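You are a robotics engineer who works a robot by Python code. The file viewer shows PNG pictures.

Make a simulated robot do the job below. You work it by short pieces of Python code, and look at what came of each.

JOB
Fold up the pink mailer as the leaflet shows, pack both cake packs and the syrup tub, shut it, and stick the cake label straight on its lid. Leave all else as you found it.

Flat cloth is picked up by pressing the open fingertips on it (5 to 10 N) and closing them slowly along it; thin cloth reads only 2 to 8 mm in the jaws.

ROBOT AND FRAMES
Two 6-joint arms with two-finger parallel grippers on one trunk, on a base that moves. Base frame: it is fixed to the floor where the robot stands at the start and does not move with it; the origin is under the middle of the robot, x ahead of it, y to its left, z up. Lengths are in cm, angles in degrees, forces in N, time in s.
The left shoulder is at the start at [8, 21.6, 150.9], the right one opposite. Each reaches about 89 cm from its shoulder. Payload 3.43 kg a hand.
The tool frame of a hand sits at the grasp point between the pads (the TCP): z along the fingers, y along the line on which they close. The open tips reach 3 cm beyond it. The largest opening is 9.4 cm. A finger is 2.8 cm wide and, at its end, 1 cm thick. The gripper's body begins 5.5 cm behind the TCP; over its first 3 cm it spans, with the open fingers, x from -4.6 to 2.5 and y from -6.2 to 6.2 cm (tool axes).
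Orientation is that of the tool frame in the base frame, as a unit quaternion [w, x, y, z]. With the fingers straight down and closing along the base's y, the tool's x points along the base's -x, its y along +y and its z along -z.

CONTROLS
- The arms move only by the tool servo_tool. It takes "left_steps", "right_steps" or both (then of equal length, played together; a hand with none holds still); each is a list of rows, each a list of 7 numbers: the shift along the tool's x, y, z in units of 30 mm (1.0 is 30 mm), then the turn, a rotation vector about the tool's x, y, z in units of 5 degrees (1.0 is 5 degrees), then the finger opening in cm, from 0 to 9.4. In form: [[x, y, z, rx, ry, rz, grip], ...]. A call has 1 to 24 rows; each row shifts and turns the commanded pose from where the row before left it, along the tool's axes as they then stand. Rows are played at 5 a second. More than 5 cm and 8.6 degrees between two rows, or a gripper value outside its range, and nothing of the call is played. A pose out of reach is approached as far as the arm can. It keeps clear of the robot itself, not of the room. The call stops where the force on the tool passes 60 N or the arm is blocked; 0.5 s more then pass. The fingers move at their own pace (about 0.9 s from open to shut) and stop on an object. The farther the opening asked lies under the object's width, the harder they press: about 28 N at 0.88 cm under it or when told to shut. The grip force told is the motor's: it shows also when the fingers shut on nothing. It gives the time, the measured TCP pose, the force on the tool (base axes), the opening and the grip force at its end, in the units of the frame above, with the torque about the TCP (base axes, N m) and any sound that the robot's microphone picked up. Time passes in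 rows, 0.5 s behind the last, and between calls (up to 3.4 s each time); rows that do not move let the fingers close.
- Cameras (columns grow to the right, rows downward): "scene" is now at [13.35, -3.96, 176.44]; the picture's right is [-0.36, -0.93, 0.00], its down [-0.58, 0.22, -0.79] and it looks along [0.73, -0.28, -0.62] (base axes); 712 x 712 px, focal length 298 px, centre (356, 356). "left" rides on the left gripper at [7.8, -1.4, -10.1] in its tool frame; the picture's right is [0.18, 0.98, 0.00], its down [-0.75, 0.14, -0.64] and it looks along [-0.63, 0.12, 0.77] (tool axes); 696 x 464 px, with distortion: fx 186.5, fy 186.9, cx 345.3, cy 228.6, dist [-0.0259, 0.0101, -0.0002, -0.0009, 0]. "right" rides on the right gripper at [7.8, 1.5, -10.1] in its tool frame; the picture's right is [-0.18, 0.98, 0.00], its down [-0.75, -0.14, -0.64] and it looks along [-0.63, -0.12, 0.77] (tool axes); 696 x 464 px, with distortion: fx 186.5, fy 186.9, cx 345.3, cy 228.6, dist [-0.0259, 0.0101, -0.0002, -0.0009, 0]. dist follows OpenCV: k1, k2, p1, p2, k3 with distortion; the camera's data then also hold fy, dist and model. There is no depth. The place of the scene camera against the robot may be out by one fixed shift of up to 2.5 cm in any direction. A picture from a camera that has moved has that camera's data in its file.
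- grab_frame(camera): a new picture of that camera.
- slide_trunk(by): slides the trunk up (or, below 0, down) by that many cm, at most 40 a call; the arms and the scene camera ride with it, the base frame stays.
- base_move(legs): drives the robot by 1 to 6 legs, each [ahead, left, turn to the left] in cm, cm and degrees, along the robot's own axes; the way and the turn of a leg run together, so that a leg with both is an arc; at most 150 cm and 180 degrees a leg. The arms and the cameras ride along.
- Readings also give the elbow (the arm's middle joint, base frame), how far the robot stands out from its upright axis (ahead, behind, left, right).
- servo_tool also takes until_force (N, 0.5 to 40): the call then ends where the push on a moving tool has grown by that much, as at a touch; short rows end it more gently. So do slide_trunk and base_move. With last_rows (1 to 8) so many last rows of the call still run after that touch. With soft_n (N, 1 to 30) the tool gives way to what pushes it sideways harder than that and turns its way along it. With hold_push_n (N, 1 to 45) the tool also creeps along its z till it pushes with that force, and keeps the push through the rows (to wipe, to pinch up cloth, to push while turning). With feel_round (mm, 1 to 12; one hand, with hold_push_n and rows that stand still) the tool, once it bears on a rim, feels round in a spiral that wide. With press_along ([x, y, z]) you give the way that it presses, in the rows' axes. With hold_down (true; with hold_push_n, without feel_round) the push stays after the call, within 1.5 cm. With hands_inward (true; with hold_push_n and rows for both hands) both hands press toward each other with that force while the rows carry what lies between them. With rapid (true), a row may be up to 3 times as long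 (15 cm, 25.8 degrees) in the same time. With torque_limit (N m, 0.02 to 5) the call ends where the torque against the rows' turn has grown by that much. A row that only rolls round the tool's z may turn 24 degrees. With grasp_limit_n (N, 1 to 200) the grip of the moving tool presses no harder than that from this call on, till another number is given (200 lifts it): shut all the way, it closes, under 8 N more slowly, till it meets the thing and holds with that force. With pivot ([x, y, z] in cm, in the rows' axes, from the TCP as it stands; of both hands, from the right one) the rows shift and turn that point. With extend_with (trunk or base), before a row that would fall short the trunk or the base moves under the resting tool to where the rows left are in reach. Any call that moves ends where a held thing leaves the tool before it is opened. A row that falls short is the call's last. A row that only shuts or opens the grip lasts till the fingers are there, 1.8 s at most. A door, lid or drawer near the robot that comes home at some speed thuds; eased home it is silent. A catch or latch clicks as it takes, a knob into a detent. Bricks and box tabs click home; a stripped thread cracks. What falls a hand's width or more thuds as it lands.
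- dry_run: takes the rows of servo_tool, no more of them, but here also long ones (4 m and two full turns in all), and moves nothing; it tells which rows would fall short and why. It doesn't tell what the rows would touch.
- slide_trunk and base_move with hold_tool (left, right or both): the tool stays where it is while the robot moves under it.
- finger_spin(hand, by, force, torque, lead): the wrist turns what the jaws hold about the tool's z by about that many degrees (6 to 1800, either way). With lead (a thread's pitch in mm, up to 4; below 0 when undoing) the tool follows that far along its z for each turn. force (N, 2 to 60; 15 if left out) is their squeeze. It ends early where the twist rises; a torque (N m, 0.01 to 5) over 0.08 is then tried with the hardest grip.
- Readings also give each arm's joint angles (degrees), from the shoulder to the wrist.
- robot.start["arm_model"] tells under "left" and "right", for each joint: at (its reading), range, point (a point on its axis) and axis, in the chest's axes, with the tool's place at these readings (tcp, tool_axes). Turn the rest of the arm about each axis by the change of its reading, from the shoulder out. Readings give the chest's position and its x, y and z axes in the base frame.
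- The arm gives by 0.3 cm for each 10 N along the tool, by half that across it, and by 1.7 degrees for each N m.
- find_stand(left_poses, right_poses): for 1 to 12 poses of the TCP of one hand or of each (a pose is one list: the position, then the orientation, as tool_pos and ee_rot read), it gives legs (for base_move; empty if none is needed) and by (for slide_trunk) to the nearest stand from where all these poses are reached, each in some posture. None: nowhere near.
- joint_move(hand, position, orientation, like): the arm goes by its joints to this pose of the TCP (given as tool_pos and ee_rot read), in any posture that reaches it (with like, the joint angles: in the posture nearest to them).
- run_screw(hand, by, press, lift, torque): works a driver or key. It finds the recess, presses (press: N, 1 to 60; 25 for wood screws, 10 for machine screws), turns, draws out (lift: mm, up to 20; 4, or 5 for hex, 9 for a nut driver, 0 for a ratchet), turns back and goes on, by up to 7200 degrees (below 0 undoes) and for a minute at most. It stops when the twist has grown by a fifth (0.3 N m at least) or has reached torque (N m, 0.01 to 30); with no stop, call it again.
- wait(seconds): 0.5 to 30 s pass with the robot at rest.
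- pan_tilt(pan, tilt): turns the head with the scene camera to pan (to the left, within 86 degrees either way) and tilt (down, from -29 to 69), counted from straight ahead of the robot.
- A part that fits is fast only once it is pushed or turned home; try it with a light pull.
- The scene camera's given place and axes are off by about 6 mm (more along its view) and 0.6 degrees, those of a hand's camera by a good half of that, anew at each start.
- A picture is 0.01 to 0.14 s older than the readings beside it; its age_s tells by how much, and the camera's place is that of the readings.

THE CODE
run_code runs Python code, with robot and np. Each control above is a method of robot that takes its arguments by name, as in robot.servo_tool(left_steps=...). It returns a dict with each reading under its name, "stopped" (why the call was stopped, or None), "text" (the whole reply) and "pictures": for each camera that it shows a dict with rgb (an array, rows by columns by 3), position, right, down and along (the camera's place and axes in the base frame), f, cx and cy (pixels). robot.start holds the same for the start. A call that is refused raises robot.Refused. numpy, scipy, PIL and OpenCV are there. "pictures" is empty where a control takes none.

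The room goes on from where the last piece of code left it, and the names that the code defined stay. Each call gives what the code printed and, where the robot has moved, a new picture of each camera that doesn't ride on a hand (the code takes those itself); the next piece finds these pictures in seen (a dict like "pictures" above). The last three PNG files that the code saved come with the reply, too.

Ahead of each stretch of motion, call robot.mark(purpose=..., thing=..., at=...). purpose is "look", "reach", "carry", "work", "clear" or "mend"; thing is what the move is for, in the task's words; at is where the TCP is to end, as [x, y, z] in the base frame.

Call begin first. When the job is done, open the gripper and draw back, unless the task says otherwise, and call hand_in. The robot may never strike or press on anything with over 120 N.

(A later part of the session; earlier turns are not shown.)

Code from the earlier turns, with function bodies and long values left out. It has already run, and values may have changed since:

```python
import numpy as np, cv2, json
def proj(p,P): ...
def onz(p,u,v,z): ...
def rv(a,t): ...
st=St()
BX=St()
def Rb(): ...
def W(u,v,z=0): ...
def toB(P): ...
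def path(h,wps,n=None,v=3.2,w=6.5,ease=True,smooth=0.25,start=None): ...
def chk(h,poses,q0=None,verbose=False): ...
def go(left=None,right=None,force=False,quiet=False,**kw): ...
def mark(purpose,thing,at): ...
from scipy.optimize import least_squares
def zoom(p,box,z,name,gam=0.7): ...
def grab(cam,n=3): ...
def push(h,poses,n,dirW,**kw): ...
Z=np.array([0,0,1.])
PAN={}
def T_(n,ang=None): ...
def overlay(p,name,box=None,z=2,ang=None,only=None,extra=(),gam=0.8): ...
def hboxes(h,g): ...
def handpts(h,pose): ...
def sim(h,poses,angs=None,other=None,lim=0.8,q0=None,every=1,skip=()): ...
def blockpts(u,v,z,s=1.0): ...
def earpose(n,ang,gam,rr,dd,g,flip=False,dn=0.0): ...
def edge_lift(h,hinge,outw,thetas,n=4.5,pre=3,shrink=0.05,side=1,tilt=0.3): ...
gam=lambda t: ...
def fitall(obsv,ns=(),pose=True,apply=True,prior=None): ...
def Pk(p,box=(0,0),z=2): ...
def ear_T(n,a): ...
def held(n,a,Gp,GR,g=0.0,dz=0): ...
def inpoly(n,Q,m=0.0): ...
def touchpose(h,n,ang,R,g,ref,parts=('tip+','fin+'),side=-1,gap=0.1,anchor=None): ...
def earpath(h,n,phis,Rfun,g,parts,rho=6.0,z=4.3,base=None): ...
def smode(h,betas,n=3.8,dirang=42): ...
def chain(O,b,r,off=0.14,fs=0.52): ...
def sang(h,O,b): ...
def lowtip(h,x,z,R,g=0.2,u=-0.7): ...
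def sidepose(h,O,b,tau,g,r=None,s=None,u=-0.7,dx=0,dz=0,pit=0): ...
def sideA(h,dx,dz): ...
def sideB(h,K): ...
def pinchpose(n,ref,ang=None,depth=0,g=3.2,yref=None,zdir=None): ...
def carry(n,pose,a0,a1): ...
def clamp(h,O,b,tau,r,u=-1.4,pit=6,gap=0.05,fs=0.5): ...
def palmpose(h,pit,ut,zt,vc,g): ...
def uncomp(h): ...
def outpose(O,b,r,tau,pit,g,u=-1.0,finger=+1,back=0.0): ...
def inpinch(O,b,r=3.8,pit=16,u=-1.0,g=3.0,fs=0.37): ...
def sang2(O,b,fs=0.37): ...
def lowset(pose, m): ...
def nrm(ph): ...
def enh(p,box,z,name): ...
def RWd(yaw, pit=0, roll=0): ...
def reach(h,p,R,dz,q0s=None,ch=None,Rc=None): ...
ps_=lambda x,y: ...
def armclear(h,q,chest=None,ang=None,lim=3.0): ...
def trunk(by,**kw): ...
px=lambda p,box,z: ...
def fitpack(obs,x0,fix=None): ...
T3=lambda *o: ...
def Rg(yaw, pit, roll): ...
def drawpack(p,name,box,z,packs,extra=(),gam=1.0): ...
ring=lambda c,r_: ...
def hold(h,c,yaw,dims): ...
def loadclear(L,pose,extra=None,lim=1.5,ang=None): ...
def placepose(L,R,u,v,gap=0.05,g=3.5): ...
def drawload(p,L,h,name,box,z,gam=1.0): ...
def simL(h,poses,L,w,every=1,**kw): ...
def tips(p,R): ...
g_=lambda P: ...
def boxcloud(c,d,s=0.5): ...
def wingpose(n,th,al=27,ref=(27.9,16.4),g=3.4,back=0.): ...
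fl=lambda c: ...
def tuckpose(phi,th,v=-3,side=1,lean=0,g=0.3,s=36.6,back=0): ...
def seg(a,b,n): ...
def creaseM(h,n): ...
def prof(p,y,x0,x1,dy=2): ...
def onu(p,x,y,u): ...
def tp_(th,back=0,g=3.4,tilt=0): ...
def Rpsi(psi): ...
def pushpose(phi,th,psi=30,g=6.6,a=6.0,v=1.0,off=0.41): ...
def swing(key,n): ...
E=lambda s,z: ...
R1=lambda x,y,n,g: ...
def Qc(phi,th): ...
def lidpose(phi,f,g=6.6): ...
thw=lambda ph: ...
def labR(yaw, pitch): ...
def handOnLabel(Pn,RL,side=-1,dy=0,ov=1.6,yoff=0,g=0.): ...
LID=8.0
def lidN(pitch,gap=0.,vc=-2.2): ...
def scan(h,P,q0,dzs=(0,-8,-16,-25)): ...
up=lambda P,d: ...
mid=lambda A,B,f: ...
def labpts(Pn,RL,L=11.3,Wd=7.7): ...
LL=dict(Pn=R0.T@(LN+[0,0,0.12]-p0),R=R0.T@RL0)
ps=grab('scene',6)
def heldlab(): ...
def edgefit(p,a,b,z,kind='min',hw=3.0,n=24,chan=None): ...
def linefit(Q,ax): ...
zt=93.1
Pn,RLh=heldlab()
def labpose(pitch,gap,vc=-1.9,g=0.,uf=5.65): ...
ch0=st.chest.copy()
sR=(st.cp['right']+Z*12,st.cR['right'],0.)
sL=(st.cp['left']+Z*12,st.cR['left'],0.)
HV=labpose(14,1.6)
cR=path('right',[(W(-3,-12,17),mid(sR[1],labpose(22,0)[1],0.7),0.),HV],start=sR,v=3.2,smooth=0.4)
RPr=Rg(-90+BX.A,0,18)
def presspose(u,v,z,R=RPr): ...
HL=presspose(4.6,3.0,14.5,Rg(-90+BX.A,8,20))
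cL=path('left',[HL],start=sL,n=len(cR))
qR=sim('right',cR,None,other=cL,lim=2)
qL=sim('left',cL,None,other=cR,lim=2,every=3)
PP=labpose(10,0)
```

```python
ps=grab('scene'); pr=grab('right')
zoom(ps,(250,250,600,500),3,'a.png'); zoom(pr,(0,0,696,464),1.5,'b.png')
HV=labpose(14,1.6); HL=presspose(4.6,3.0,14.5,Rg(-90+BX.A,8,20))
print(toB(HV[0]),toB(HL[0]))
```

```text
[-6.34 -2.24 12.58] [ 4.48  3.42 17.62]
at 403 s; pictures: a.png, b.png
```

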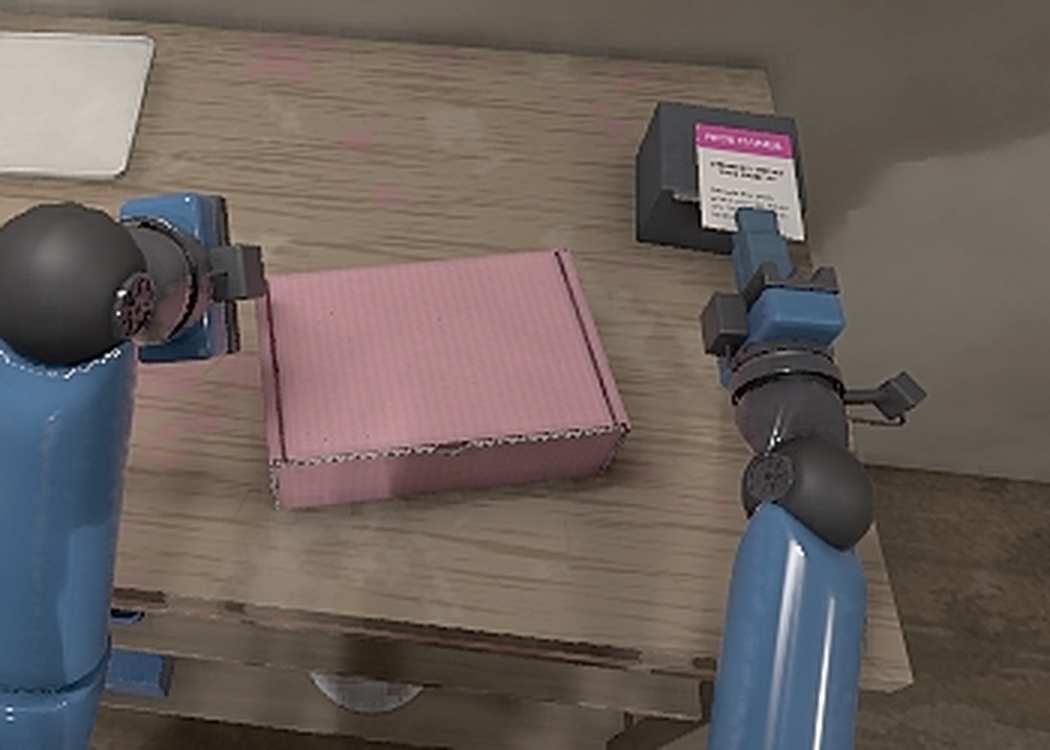

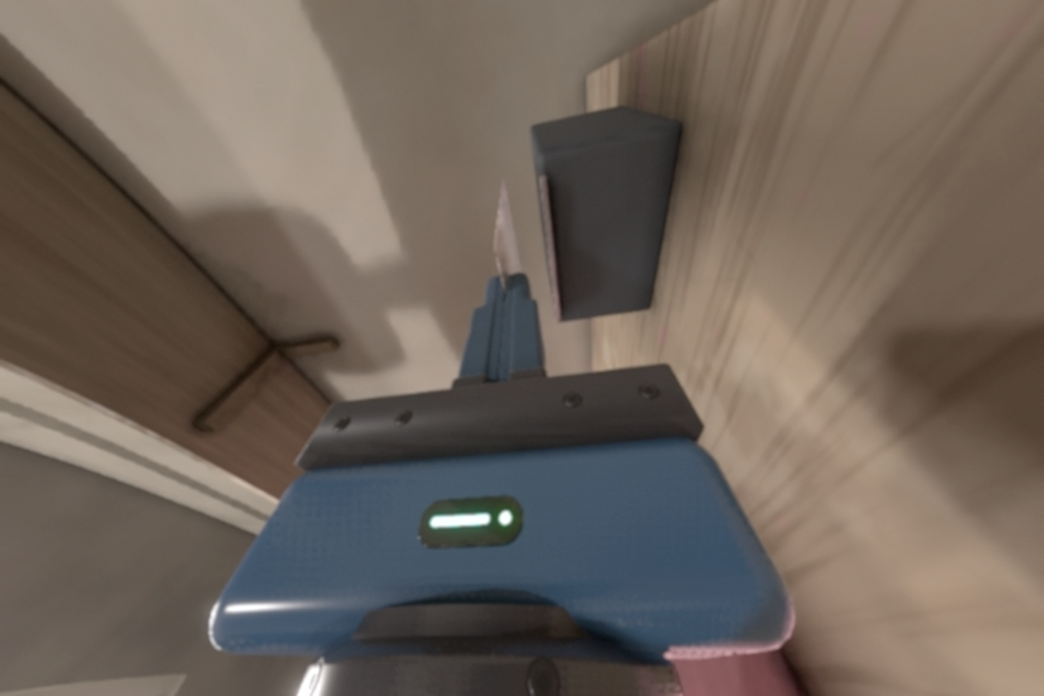

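```python
mark('carry','cake label',HV[0])
trunk(12)
PR=path('right',[(W(-3,-12,17),mid(st.cR['right'],labpose(22,0)[1],0.7),0.),HV],v=3.2,smooth=0.4)
PL=path('left',[HL],n=len(PR))
qr=sim('right',PR,None,other=PL,lim=1.5)
ql=sim('left',PL,None,other=PR,lim=1.5,every=2)
for ps_ in PR:
    Pn=ps_[0]+ps_[1]@LL['Pn']; RL=ps_[1]@LL['R']; print(toB(np.array(labpts(Pn,RL))).round(1).tolist())
```

```text
t 404.9 stopped: None
  left B [ 3.25 13.83 26.3 ] err [0. 0. 0.] dR 0.0 F [-1.21 -0.46  0.  ] M [-0.03 -0.01  0.01] w 0.0 gf 9.2 q [ -13.    5.    0.  140.    4. -105.  -68.]
  right B [  5.29 -26.11  21.57] err [0. 0. 0.] dR 0.0 F [ 0.88 -0.53  0.8 ] M [ 0.02 -0.01  0.  ] w 0.01 gf 22.6 q [  11.   -8.    0.  113.   34.  -18. -122.]
  > stops so far: 1, the hardest at 110 N
[  6.02  -6.48 138.53]
0 [  4.9 -25.5  21.4] q [  11   -9  114   33  -19 -122] dq0  {}
1 [  3.8 -23.5  20.7] q [   9  -12  117   30  -20 -119] dq3  {}
2 [  2.2 -20.9  19.9] q [   7  -15  120   26  -23 -115] dq3  {}
3 [  0.7 -18.3  19. ] q [   4  -18  123   22  -24 -111] dq4  {}
4 [ -0.7 -15.7  18.1] q [   0  -21  125   17  -26 -107] dq4  {}
5 [ -2.  -13.   17.1] q [  -4  -24  126   11  -27 -101] dq5  {}
6 [ -3.2 -10.4  16.1] q [-10 -26 127   4 -26 -93] dq7  {}
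7 [-4.4 -7.7 15. ] q [-16 -28 126  -9 -22 -80] dq13  {}
8 [-5.4 -5.  13.8] q [-24 -29 124 -26 -21 -62] dq18  {}
9 [-6.1 -2.9 12.9] q [-30 -30 122 -40 -22 -47] dq14  {}
10 [-6.3 -2.2 12.6] q [-32 -30 122 -45 -22 -43] dq4  {}
0 [ 3.3 13.5 26.1] q [ -14    6  140    4 -105  -68] dq0  {}
2 [ 3.5 11.5 24.4] q [ -18    7  135    0 -106  -65] dq2  {}
4 [ 3.8  9.2 22.4] q [ -22   10  129   -3 -107  -62] dq2  {}
6 [ 4.1  6.9 20.5] q [ -25   12  123   -5 -108  -59] dq3  {}
8 [ 4.3  4.6 18.6] q [ -27   15  116   -6 -108  -56] dq3  {}
10 [ 4.5  3.4 17.6] q [ -29   16  112   -7 -108  -54] dq0  {}
[[4.9, -29.1, 21.4], [7.1, -21.8, 21.3], [15.7, -32.4, 21.2], [17.9, -25.0, 21.1]]
[[3.9, -27.2, 20.7], [5.9, -19.7, 20.6], [14.8, -30.1, 20.1], [16.8, -22.7, 20.0]]
[[2.5, -24.6, 19.8], [4.2, -17.1, 19.7], [13.4, -27.1, 18.7], [15.1, -19.6, 18.6]]
[[1.1, -21.9, 18.9], [2.5, -14.4, 18.8], [12.1, -24.0, 17.2], [13.5, -16.4, 17.1]]
[[-0.2, -19.3, 18.0], [1.0, -11.7, 17.8], [10.8, -20.9, 15.7], [11.9, -13.3, 15.6]]
[[-1.3, -16.6, 16.9], [-0.5, -9.0, 16.8], [9.5, -17.8, 14.1], [10.4, -10.2, 14.0]]
[[-2.5, -13.9, 15.8], [-1.9, -6.3, 15.8], [8.4, -14.8, 12.9], [9.0, -7.1, 12.8]]
[[-3.6, -11.2, 14.8], [-3.2, -3.6, 14.7], [7.3, -11.8, 11.9], [7.7, -4.1, 11.8]]
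[[-4.5, -8.5, 13.6], [-4.3, -0.8, 13.5], [6.5, -8.8, 10.8], [6.7, -1.1, 10.7]]
[[-5.1, -6.4, 12.6], [-5.1, 1.3, 12.6], [5.9, -6.5, 9.9], [5.9, 1.2, 9.9]]
[[-5.3, -5.7, 12.3], [-5.3, 2.0, 12.3], [5.6, -5.7, 9.6], [5.6, 2.0, 9.6]]
at 405 s; pictures: scene
```

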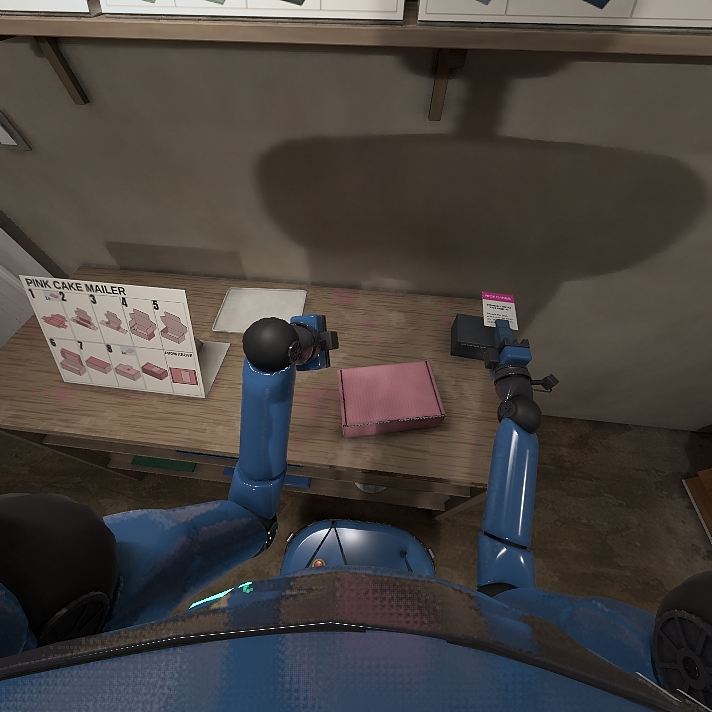

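```python
ps=grab('scene',6)
zoom(ps,(105,335,210,400),10,'a.png',gam=1.0)
import glob,os
print(sorted(glob.glob('*.png'),key=os.path.getmtime)[-40:])
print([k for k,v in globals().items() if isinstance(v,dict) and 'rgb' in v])
```

```text
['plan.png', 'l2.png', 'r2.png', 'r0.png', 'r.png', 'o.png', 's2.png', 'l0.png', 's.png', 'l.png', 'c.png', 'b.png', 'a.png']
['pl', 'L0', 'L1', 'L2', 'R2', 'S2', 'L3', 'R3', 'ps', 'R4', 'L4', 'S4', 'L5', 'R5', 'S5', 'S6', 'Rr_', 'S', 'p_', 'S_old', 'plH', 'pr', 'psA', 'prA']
at 405 s; pictures: a.png
```

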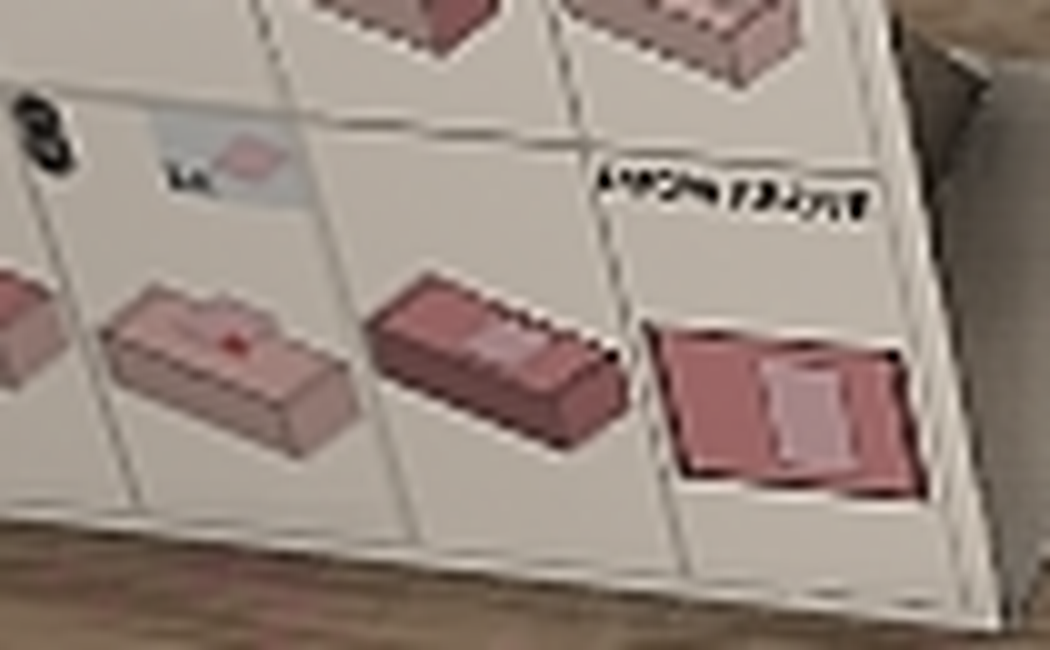

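```python
PR=path('right',[(W(-3,-12,17),mid(st.cR['right'],labpose(22,0)[1],0.7),0.),HV],n=13,smooth=0.4)
PL=path('left',[HL],n=len(PR))
mark('carry','cake label',HV[0])
r=go(left=PL,right=PR)
ps=grab('scene',5); pl=grab('left'); pr=grab('right')
Pn,RL=heldlab(); LP=labpts(Pn,RL); print(toB(np.array(LP)).round(2))
overlay(ps,'a.png',(320,340,470,460),7,only=['lid'],extra=LP)
overlay(pl,'b.png',None,1.6,only=['lid'],extra=LP)
overlay(pr,'c.png',None,1.6,only=['lid'],extra=LP)
```

```text
t 407.9 stopped: None
  left B [ 4.36  3.36 17.64] err [-0.12 -0.06  0.02] dR 0.2 F [ 0.39 -0.41 -1.1 ] M [ 0.02  0.03 -0.01] w 0.0 gf 10.2 q [ -29.   16.    0.  113.   -7. -108.  -54.]
  right B [-6.21 -2.02 12.63] err [0.14 0.23 0.05] dR 0.2 F [-0.54 -1.18  1.2 ] M [ 0.02 -0.01  0.02] w 0.01 gf 22.9 q [-32. -29.   0. 122. -46. -23. -42.]
  > left joints allow a turn about the tool's z of: [110.0, -220.0]
  > right joints allow a turn about the tool's z of: [210.0, -130.0]
  > stops so far: 1, the hardest at 110 N
[[-5.19 -5.53 12.38]
 [-5.16  2.17 12.38]
 [ 5.77 -5.56  9.64]
 [ 5.8   2.14  9.63]]
at 408 s; pictures: scene, a.png, b.png, c.png
```

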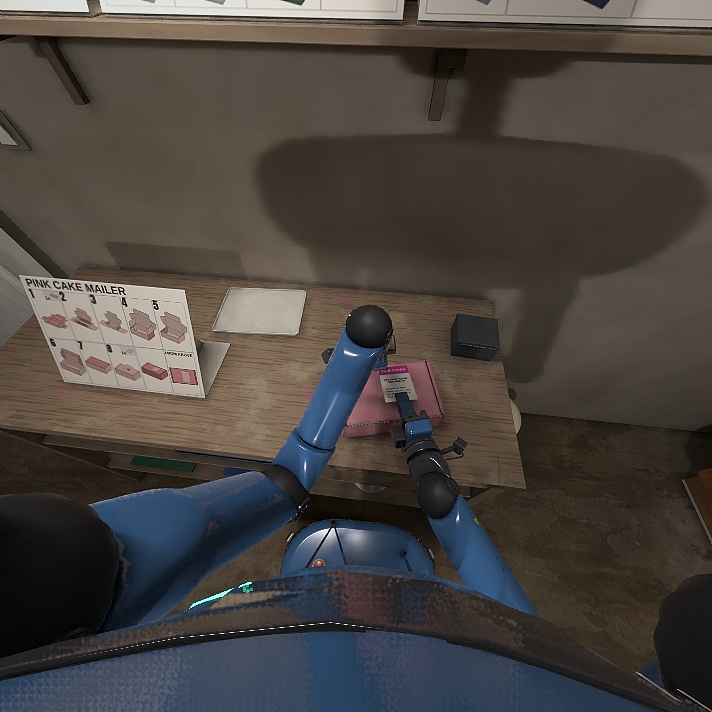

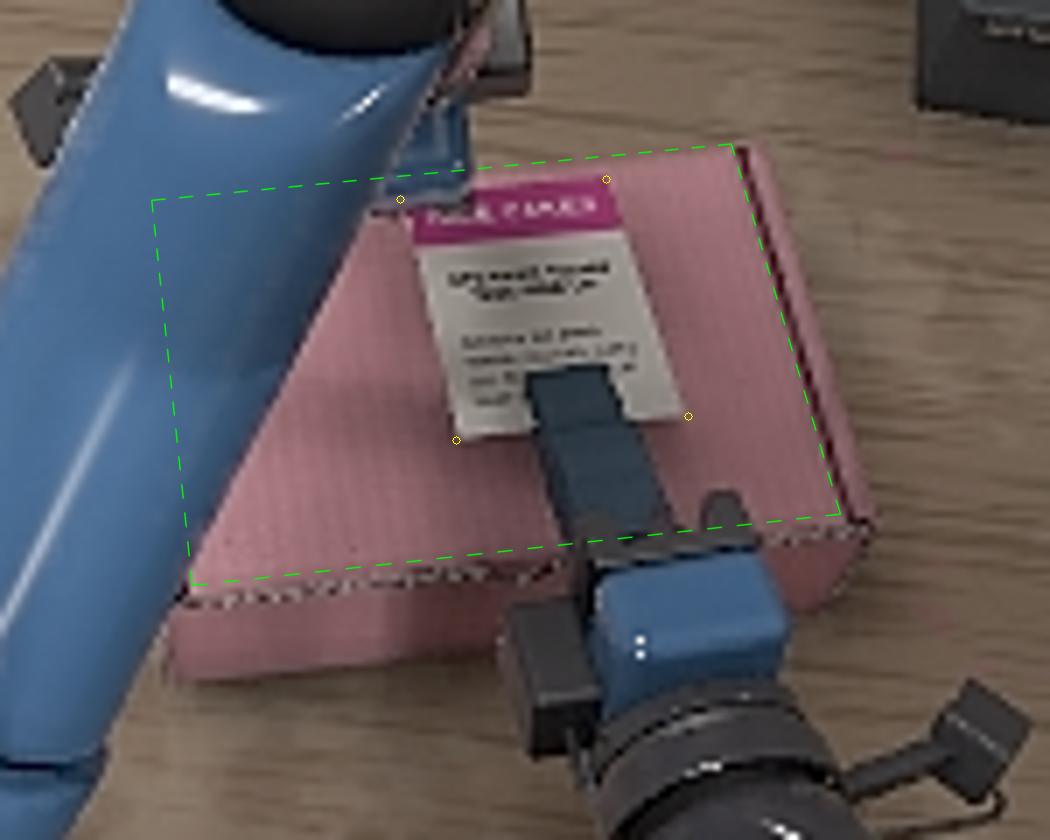

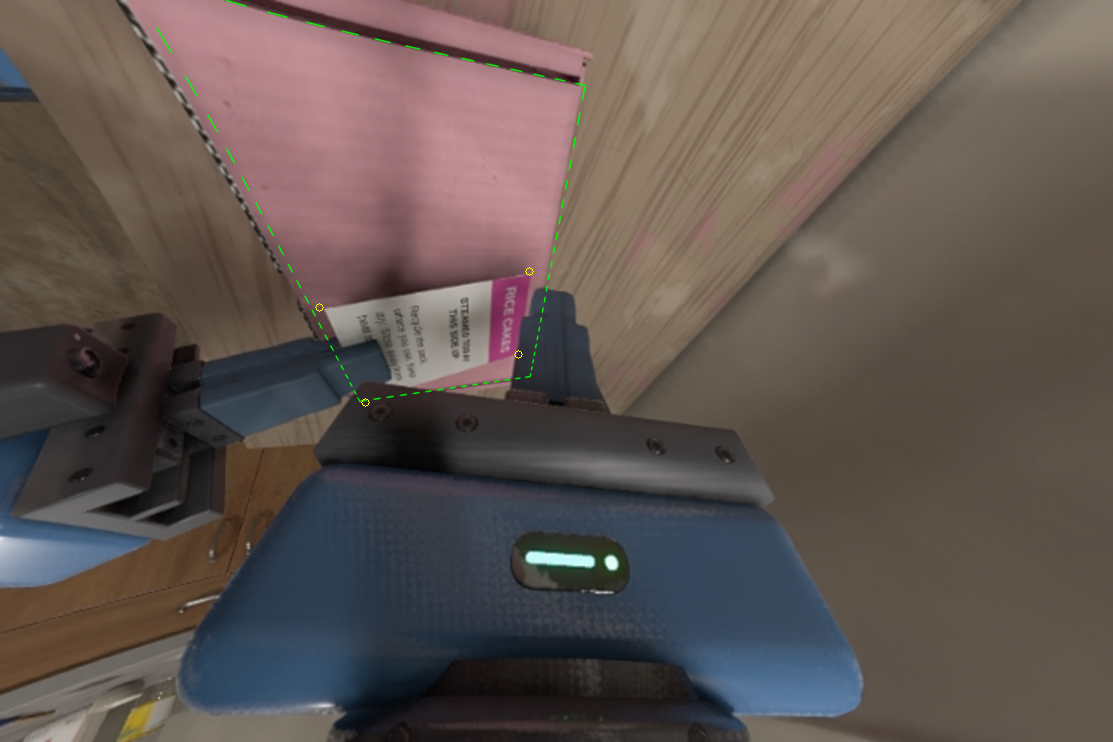

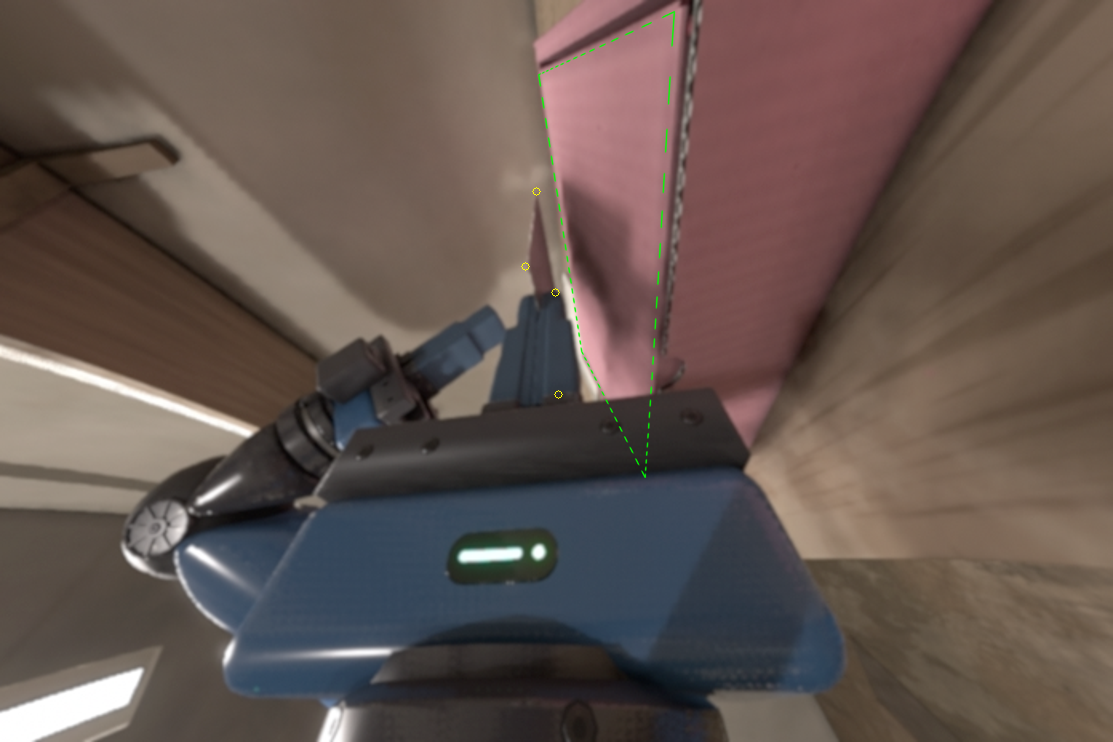

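```python
from scipy.ndimage import map_coordinates
def ray_(p,uv):
    a=onz(p,uv[0],uv[1],0.); d=a-p['position']; return d/np.linalg.norm(d)
def edgepix(p,a,b,kind='grad',hw=3.0,n=24,chan=None):
    im=p['rgb'].astype(float); g=im.mean(2) if chan is None else im@np.array(chan); out=[]
    for t in np.linspace(0,1,n):
        c=proj(p,a+(b-a)*t); d=proj(p,a+(b-a)*(t+.01))-c; d/=np.linalg.norm(d); nn=np.array([-d[1],d[0]]); s=np.linspace(-hw,hw,int(hw*20)+1)
        v=np.mean([map_coordinates(g,[(c+k*d)[1]+s*nn[1],(c+k*d)[0]+s*nn[0]],order=3,prefilter=False) for k in (-1,0,1)],0)
        i=v.argmin() if kind=='min' else np.abs(np.gradient(v)).argmax()
        out.append(c+s[i]*nn)
    return np.array(out)
def onplane(p,UV,P0,nrm):
    out=[]
    for uv in UV:
        d=ray_(p,uv); out.append(p['position']+d*((P0-p['position'])@nrm)/(d@nrm))
    return np.array(out)
Pn,RL=heldlab(); Lp=lambda a,b:Pn+RL@[a,b,0]
G=[0,1,0]; GR=[-1,1.3,0]
for nm,p in (('scene',ps),('left',pl)):
    for e,(a,b,ax) in dict(leftedge=(Lp(.6,3.85),Lp(8.6,3.85),0),rightedge=(Lp(.6 if nm=='scene' else 3.2,-3.85),Lp(8.6,-3.85),0),header=(Lp(9.2,-3.3),Lp(9.2,3.3),1)).items():
        UV=edgepix(p,a,b,'grad',hw=3 if nm=='scene' else 4,chan=GR if e!='header' else G); Q=onplane(p,UV,Pn,RL[:,2]); print(nm,e,linefit(Q,ax))
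zl=BX.O[2]+LID
print('scene lid right gap',linefit(edgefit(ps,W(-6,-11.6,LID),W(6,-11.6,LID),zl,'min',3),0))
print('left lid left gap',linefit(edgefit(pl,W(-2,11.6,LID),W(6.5,11.6,LID),zl,'min',6),0))
print('left lid hinge',linefit(edgefit(pl,W(7.5,3,LID),W(7.5,10.5,LID),zl,'grad',6,chan=[1,-1,0]),1))
print('left lid front',linefit(edgefit(pl,W(-7.9,1,LID),W(-7.9,11,LID),zl,'min',6),1))
print('scene hinge',linefit(edgefit(ps,W(7.5,-11,LID),W(7.5,-1,LID),zl,'grad',3,chan=[1,-1,0]),1))
R_,t_=T_('lid',None); print((PAN['lid'][3]@R_.T+t_).round(2))
zoom(pl,(180,140,380,280),5,'b.png',gam=0.9)
```

```text
scene leftedge (np.float64(2.04), np.float64(-0.57), np.float64(0.11))
scene rightedge (np.float64(-5.52), np.float64(-0.48), np.float64(0.02))
scene header (np.float64(3.35), np.float64(-0.54), np.float64(0.04))
left leftedge (np.float64(2.0), np.float64(-0.82), np.float64(0.05))
left rightedge (np.float64(-5.49), np.float64(-1.01), np.float64(0.04))
left header (np.float64(3.31), np.float64(-1.12), np.float64(0.0))
scene lid right gap (np.float64(-11.37), np.float64(0.14), np.float64(0.01))
left lid left gap (np.float64(11.34), np.float64(-0.5), np.float64(0.0))
left lid hinge (np.float64(7.65), np.float64(-0.54), np.float64(0.01))
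left lid front (np.float64(-7.8), np.float64(0.14), np.float64(0.16))
scene hinge (np.float64(6.88), np.float64(4.44), np.float64(0.19))
[[  7.96 -11.15   7.77]
 [  7.96  11.15   7.77]
 [ -7.34  11.15   7.9 ]
 [ -7.34 -11.15   7.9 ]]
at 408 s; pictures: b.png
```

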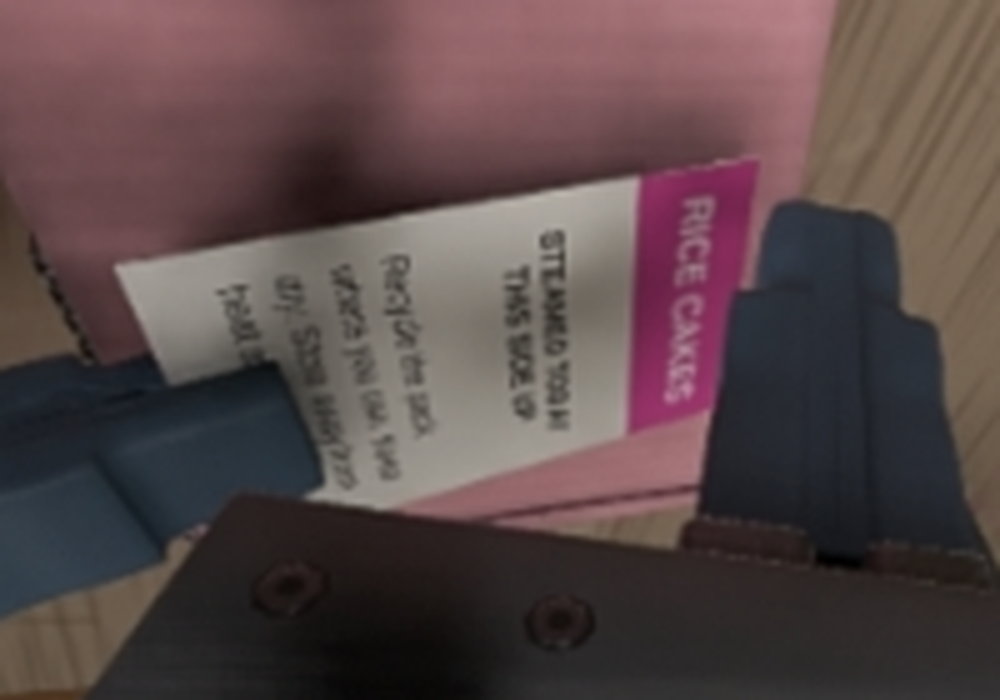

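```python
def labpose2(pitch,gap,dyaw=0.5,vc=-1.95,g=0.,uf=5.6):
    RL=labR(BX.A+dyaw,pitch); Pn=W(uf,vc,LID+gap)-RL@[11.3,0,0]; R=RL@LL['R'].T
    return (Pn-R@LL['Pn'],R,g)
TR=labpose2(10,0.05); TL=presspose(4.5,-1.9,9.0)
PR=path('right',[TR],n=7); PL=path('left',[(mid(st.cp['left'],TL[0],0.55)+np.array([0,-1.0,0.8]) if False else (st.cp['left']*0.45+TL[0]*0.55+np.array([0,-1.0,0.6])),mid(st.cR['left'],TL[1],0.6),0.),TL],n=7,smooth=0.4)
qr=sim('right',PR,None,other=PL,lim=1.5)
ql=sim('left',PL,None,other=PR,lim=1.5)
sim('left',[presspose(4.5,-1.9,8.2),presspose(0,-1.9,8.0),presspose(-4.5,-1.9,8.0)],None,q0=ql,lim=0.5)
print(np.round(TL[1],2), toB(TL[0]+TL[1]@[0,0,-20.5]))
print(hboxes('right',0.9))
```

```text
0 [-6.4 -2.3 12.5] q [-32 -30 121 -46 -22 -42] dq1  {}
1 [-6.4 -2.3 12.1] q [-32 -30 120 -49 -21 -39] dq2  {}
2 [-6.4 -2.3 11.6] q [-31 -30 119 -53 -19 -34] dq4  {}
3 [-6.5 -2.3 11.1] q [-31 -30 118 -58 -18 -29] dq5  {}
4 [-6.5 -2.4 10.7] q [-31 -30 116 -64 -17 -23] dq6  {'tip+/lid': 1.25, 'fin+/lid': 1.19, 'fin+/T': 1.29}
5 [-6.6 -2.4 10.3] q [-31 -30 115 -69 -16 -18] dq5  {'fin+/F': 1.22, 'tip+/lid': 0.92, 'fin+/lid': 0.83, 'fin+/T': 0.93}
6 [-6.6 -2.4 10.2] q [-31 -30 115 -71 -16 -16] dq1  {'fin+/F': 1.1, 'tip+/lid': 0.81, 'fin+/lid': 0.71, 'tip+/T': 1.47, 'fin+/T': 0.81}
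0 [ 4.5  3.1 17.4] q [ -29   17  112   -7 -108  -54] dq1  {}
1 [ 4.5  2.1 16.8] q [ -31   18  109   -9 -108  -53] dq2  {}
2 [ 4.5  0.8 15.9] q [ -32   19  105  -10 -107  -51] dq3  {}
3 [ 4.5 -0.3 14.8] q [ -34   20  102  -12 -106  -50] dq3  {}
4 [ 4.5 -1.2 13.6] q [ -35   21   98  -13 -105  -48] dq3  {}
5 [ 4.5 -1.7 12.5] q [ -36   21   95  -13 -104  -47] dq2  {'tip-/lid': 1.48}
6 [ 4.5 -1.9 12.1] q [ -36   22   94  -14 -103  -47] dq0  {'tip+/lid': 1.44, 'tip-/lid': 1.12}
0 [ 4.5 -1.9 11.3] q [ -36   21   93  -13 -102  -47] dq1  {'tip-/lid': 0.32}
1 [-0.  -1.9 11.1] q [ -40   17  100  -15 -105  -43] dq6  {'tip+/lid': 0.39, 'tip-/lid': 0.16}
2 [-4.5 -1.9 11.1] q [ -45   13  105  -16 -108  -39] dq5  {'tip+/lid': 0.44, 'tip-/lid': 0.11}
[[-0.03  0.95  0.31]
 [ 1.    0.03  0.01]
 [ 0.    0.31 -0.95]] [-1.86 -1.9  31.64]
{'tip+': array([[-1.4 ,  1.4 ],
       [ 0.45,  1.4 ],
       [ 0.3 ,  3.  ]]), 'fin+': array([[-1.4 ,  1.4 ],
       [ 0.45,  1.95],
       [-5.5 ,  0.3 ]]), 'tip-': array([[-1.4 ,  1.4 ],
       [-1.4 , -0.45],
       [ 0.3 ,  3.  ]]), 'fin-': array([[-1.4 ,  1.4 ],
       [-1.95, -0.45],
       [-5.5 ,  0.3 ]]), 'body': array([[ -2.5,   2.5],
       [ -5.4,   5.4],
       [-11. ,  -5.5]]), 'motor': array([[ -4.7,  -2.5],
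       [ -2.6,   2.6],
       [-10.5,  -5.5]]), 'flange': array([[ -3.6,   3.6],
       [ -3.6,   3.6],
       [-18. , -11. ]]), 'cam': array([[  6.2,  10.4],
       [ -0.5,   3.5],
       [-13. ,  -9. ]]), 'brk': array([[  2.5,   7. ],
       [  0. ,   3. ],
       [-13. , -10.5]])}
at 408 s; pictures: none, as the robot has not moved
```

```python
mark('carry','cake label',TR[0])
r=go(left=PL,right=PR,until_force=6)
ps=grab('scene',5); pl=grab('left'); pr=grab('right')
Pn,RL=heldlab(); LP=labpts(Pn,RL); print(toB(np.array(LP)).round(2))
overlay(pl,'b.png',(150,100,450,300),3.5,only=['lid'],extra=LP)
overlay(pr,'c.png',(250,50,500,300),4,only=['lid'],extra=LP)
Lp=lambda a,b:Pn+RL@[a,b,0]
for nm,p in (('left',pl),):
    for e,(a,b,ax) in dict(leftedge=(Lp(2,3.85),Lp(8.6,3.85),0),header=(Lp(9.2,0.),Lp(9.2,3.3),1)).items():
        UV=edgepix(p,a,b,'grad',hw=6,chan=GR if e!='header' else G); Q=onplane(p,UV,Pn,RL[:,2]); print(nm,e,linefit(Q,ax))
print('left lid hinge',linefit(edgefit(pl,W(7.6,0,LID),W(7.6,6,LID),zl,'grad',6,chan=[1,-1,0]),1))
```

```text
t 411.5 stopped: None
  left B [ 4.42 -1.76 12.38] err [-0.05  0.14  0.23] dR 0.6 F [ 0.82  0.58 -0.1 ] M [-0.   -0.01  0.01] w 0.0 gf 10.2 q [ -36.   21.    0.   95.  -14. -103.  -47.]
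  right B [-6.41 -2.35 10.35] err [0.16 0.05 0.16] dR 0.2 F [-0.77  0.92 -0.5 ] M [ 0.02 -0.01 -0.01] w 0.01 gf 22.4 q [-31. -30.   0. 115. -70. -16. -18.]
  > left joints allow a turn about the tool's z of: [120.0, -220.0]
  > right joints allow a turn about the tool's z of: [190.0, -160.0]
  > stops so far: 1, the hardest at 110 N
[[-5.33 -5.85 10.17]
 [-5.4   1.85 10.17]
 [ 5.79 -5.75  8.18]
 [ 5.72  1.95  8.18]]
left leftedge (np.float64(1.66), np.float64(0.01), np.float64(0.01))
left header (np.float64(3.25), np.float64(-0.31), np.float64(0.01))
left lid hinge (np.float64(7.78), np.float64(-0.44), np.float64(0.01))
at 412 s; pictures: scene, b.png, c.png
```

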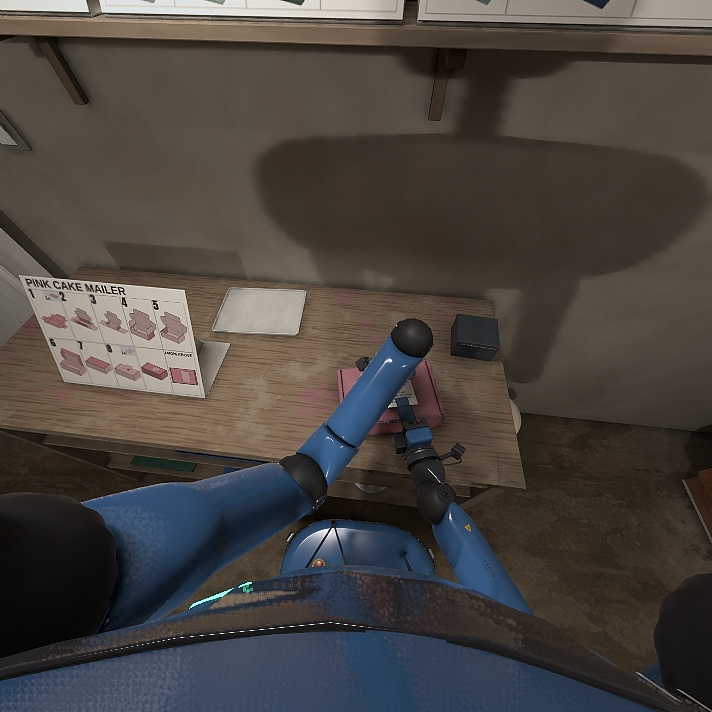

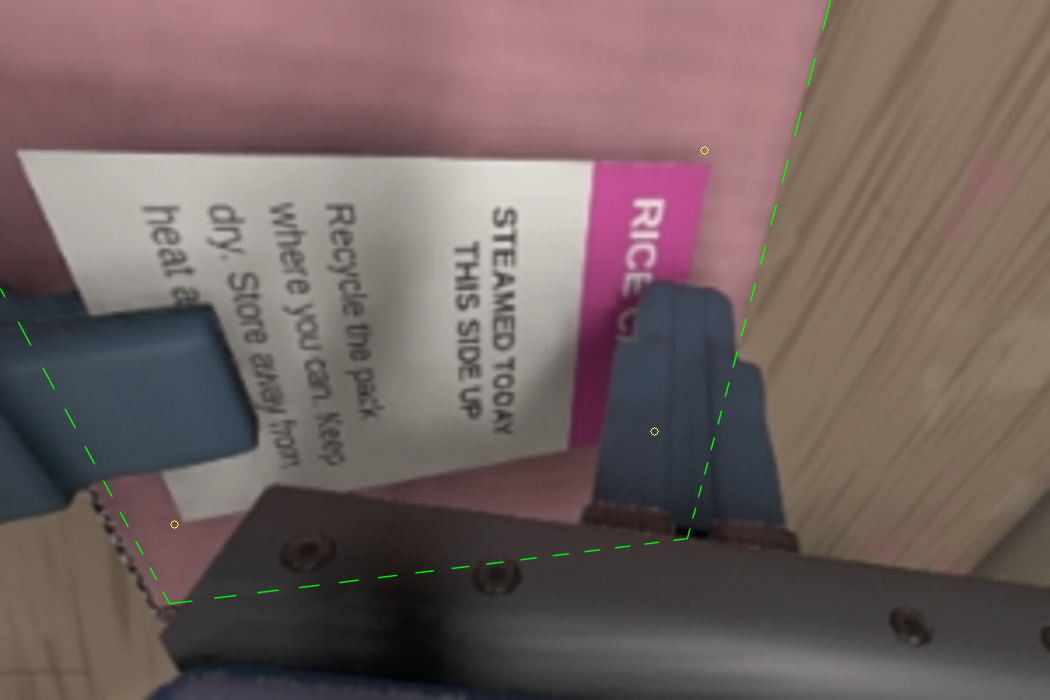

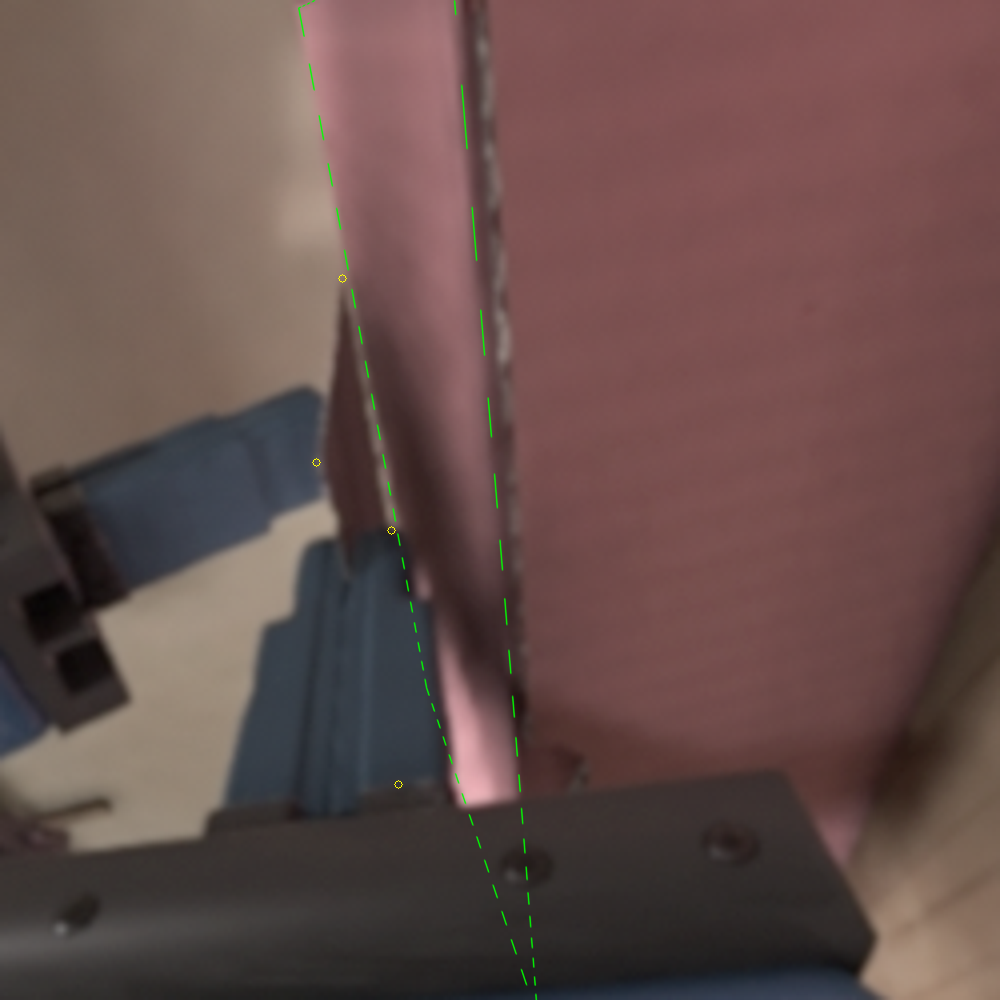

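```python
TL2=presspose(4.6,-1.9,8.35)
mark('work','cake label',TL2[0])
r=go(left=path('left',[TL2],n=2,ease=False),right=path('right',[(st.cp['right']+[0,0,-0.2],None,None)],n=2,ease=False),until_force=5)
r=push('left',[(st.cp['left'],st.cR['left'],0.)]*4,4,[0,0,-1],hold_down=True)
print(toB(st.p['left']+st.R['left']@[0,-0.95,3]).round(2))
pl=grab('left'); pr=grab('right')
Pn,RL=heldlab(); LP=labpts(Pn,RL); print(toB(np.array(LP)).round(2))
overlay(pl,'b.png',(150,100,450,300),3.5,only=['lid'],extra=LP)
overlay(pr,'c.png',(250,50,500,300),4,only=['lid'],extra=LP)
```

```text
t 412.4 stopped: None
  left B [ 4.62 -1.86 11.6 ] err [0.05 0.04 0.1 ] dR 0.6 F [-0.19  0.51  0.4 ] M [0.02 0.01 0.02] w 0.0 gf 10.0 q [ -36.   21.    0.   94.  -13. -102.  -47.]
  right B [-6.43 -2.45 10.1 ] err [ 0.14 -0.05  0.11] dR 0.2 F [0.01 0.5  0.5 ] M [-0.03 -0.01 -0.02] w 0.01 gf 22.5 q [-31. -30.   0. 115. -71. -16. -16.]
  > left joints allow a turn about the tool's z of: [120.0, -220.0]
  > right joints allow a turn about the tool's z of: [190.0, -160.0]
  > stops so far: 1, the hardest at 110 N
t 413.4 stopped: None
  left B [ 4.67 -1.89 11.34] err [0. 0. 0.] dR 0.0 F [1.24 1.26 3.4 ] M [-0.   -0.03 -0.01] w 0.0 gf 10.6 q [ -36.   21.    0.   94.  -14. -101.  -47.]
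  right B [-6.45 -2.45 10.06] err [ 0.12 -0.05  0.07] dR 0.2 F [-0.48  0.71 -0.1 ] M [-0.01  0.    0.05] w 0.01 gf 22.5 q [-31. -30.   0. 115. -71. -16. -16.]
  > left joints allow a turn about the tool's z of: [120.0, -210.0]
  > stops so far: 1, the hardest at 110 N
[ 4.71 -1.9   8.19]
[[-5.38 -5.95  9.88]
 [-5.44  1.75  9.88]
 [ 5.75 -5.85  7.89]
 [ 5.68  1.85  7.89]]
at 413 s; pictures: scene, b.png, c.png
```

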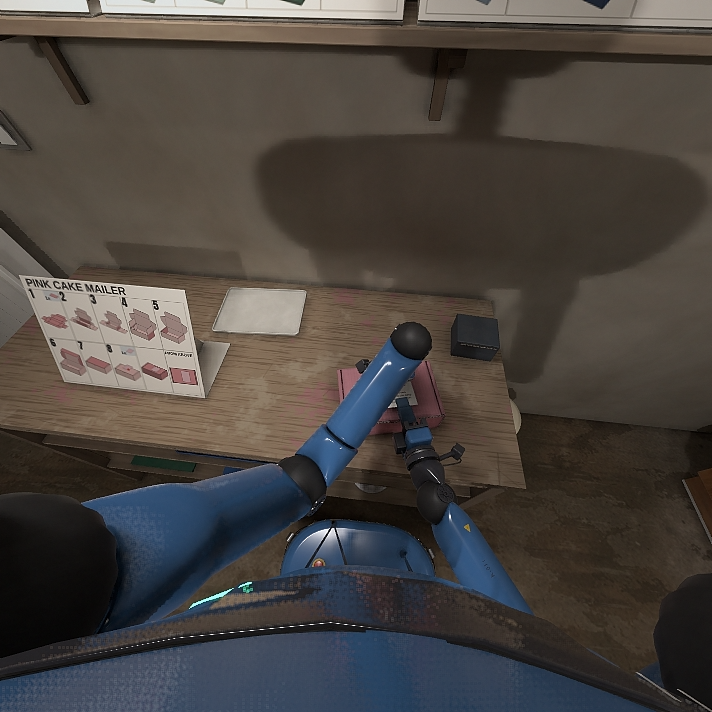

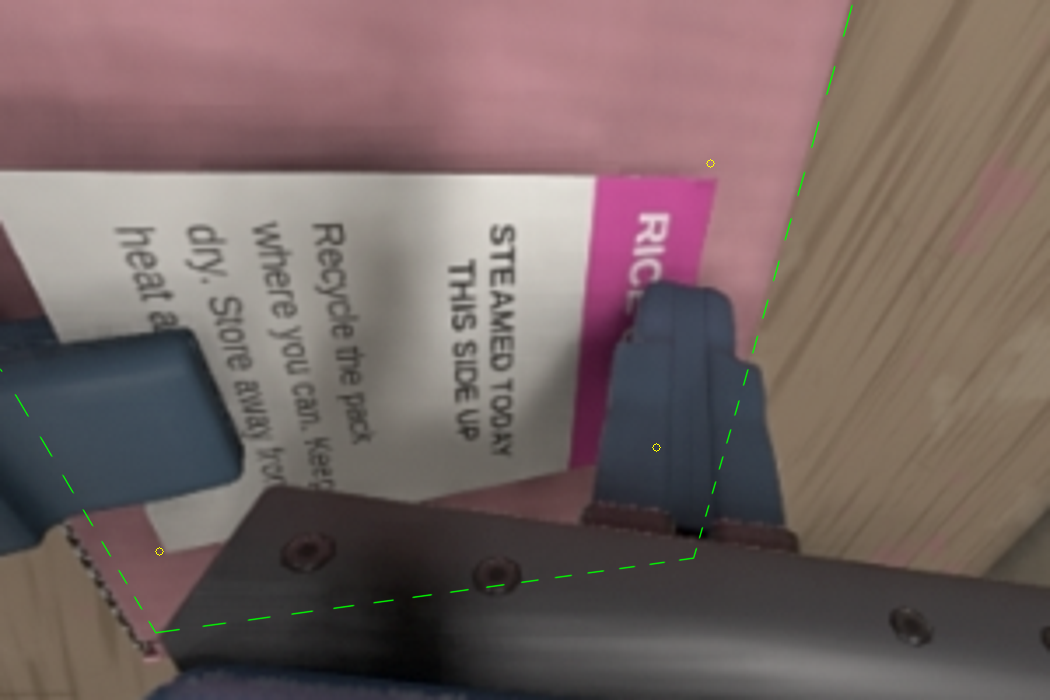

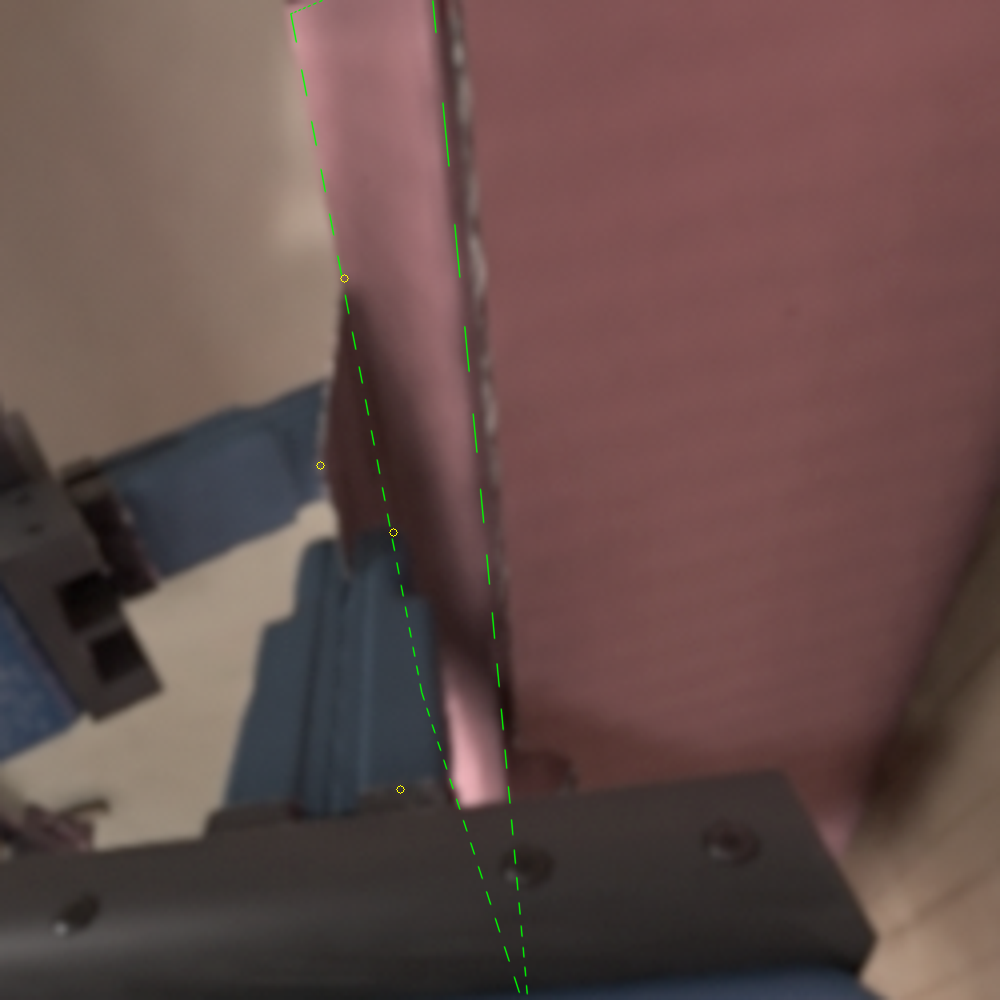

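```python
p0,R0=st.cp['right'].copy(),st.cR['right'].copy()
P1=[(p0+[0,0,0.05],R0,0.9)]*3
P2=path('right',[(p0+[0,0,0.05]+R0@[0,0,-4.5],R0,0.9)],n=6,start=P1[-1])
q=sim('right',P1[-1:]+P2,None,lim=0.6)
bad,_,mx=chk('right',P1+P2); print(bad,mx)
if not bad and mx<15:
    mark('clear','cake label',P2[-1][0])
    r=go(right=P1+P2)
    print(st.f['left'],toB(st.p['left']+st.R['left']@[0,-0.95,3]).round(2))
    pl=grab('left'); pr=grab('right')
    overlay(pl,'b.png',(100,80,450,300),3,only=['lid'])
    overlay(pr,'c.png',(250,50,500,300),4,only=['lid'])
```

```text
0 [-6.6 -2.4 10. ] q [-31 -30 114 -72 -16 -15] dq0  {'fin+/F': 0.5, 'tip+/lid': 0.21, 'fin+/lid': 0.11, 'fin+/T': 0.21}
1 [-6.8 -2.4 10.1] q [-31 -30 115 -73 -16 -15] dq0  {'fin+/F': 0.5, 'tip+/lid': 0.25, 'fin+/lid': 0.14, 'fin+/T': 0.21}
2 [-7.7 -2.5 10.2] q [-32 -31 116 -75 -16 -12] dq2  {'fin+/F': 0.5, 'tip+/lid': 0.43, 'fin+/lid': 0.36, 'fin+/T': 0.35}
3 [-8.8 -2.6 10.4] q [-33 -33 117 -77 -17 -10] dq2  {'tip+/lid': 0.56}
4 [-9.9 -2.7 10.6] q [-35 -35 118 -80 -19  -7] dq2  {}
5 [-10.7  -2.7  10.7] q [-36 -36 119 -82 -20  -5] dq2  {}
6 [-11.   -2.7  10.8] q [-36 -37 119 -82 -20  -4] dq0  {}
[] 2.8686759139363645
t 416.5 stopped: None
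  left B [ 4.59 -1.9  11.03] err [-0.08 -0.02 -0.31] dR 0.1 F [ 0.3  -0.01  3.9 ] M [-0.   -0.01  0.02] w 0.0 gf 10.1 q [ -36.   21.    0.   94.  -14. -101.  -47.]
  right B [-10.77  -2.77  10.87] err [ 0.22 -0.04  0.08] dR 0.2 F [ 0.9  -0.03 -0.5 ] M [0.02 0.01 0.  ] w 1.01 gf 0.1 q [-36. -36.   0. 119. -81. -20.  -6.]
  > right joints allow a turn about the tool's z of: [170.0, -170.0]
  > stops so far: 1, the hardest at 110 N
[0.3 0.  3.9] [ 4.63 -1.92  7.88]
at 416 s; pictures: scene, b.png, c.png
```

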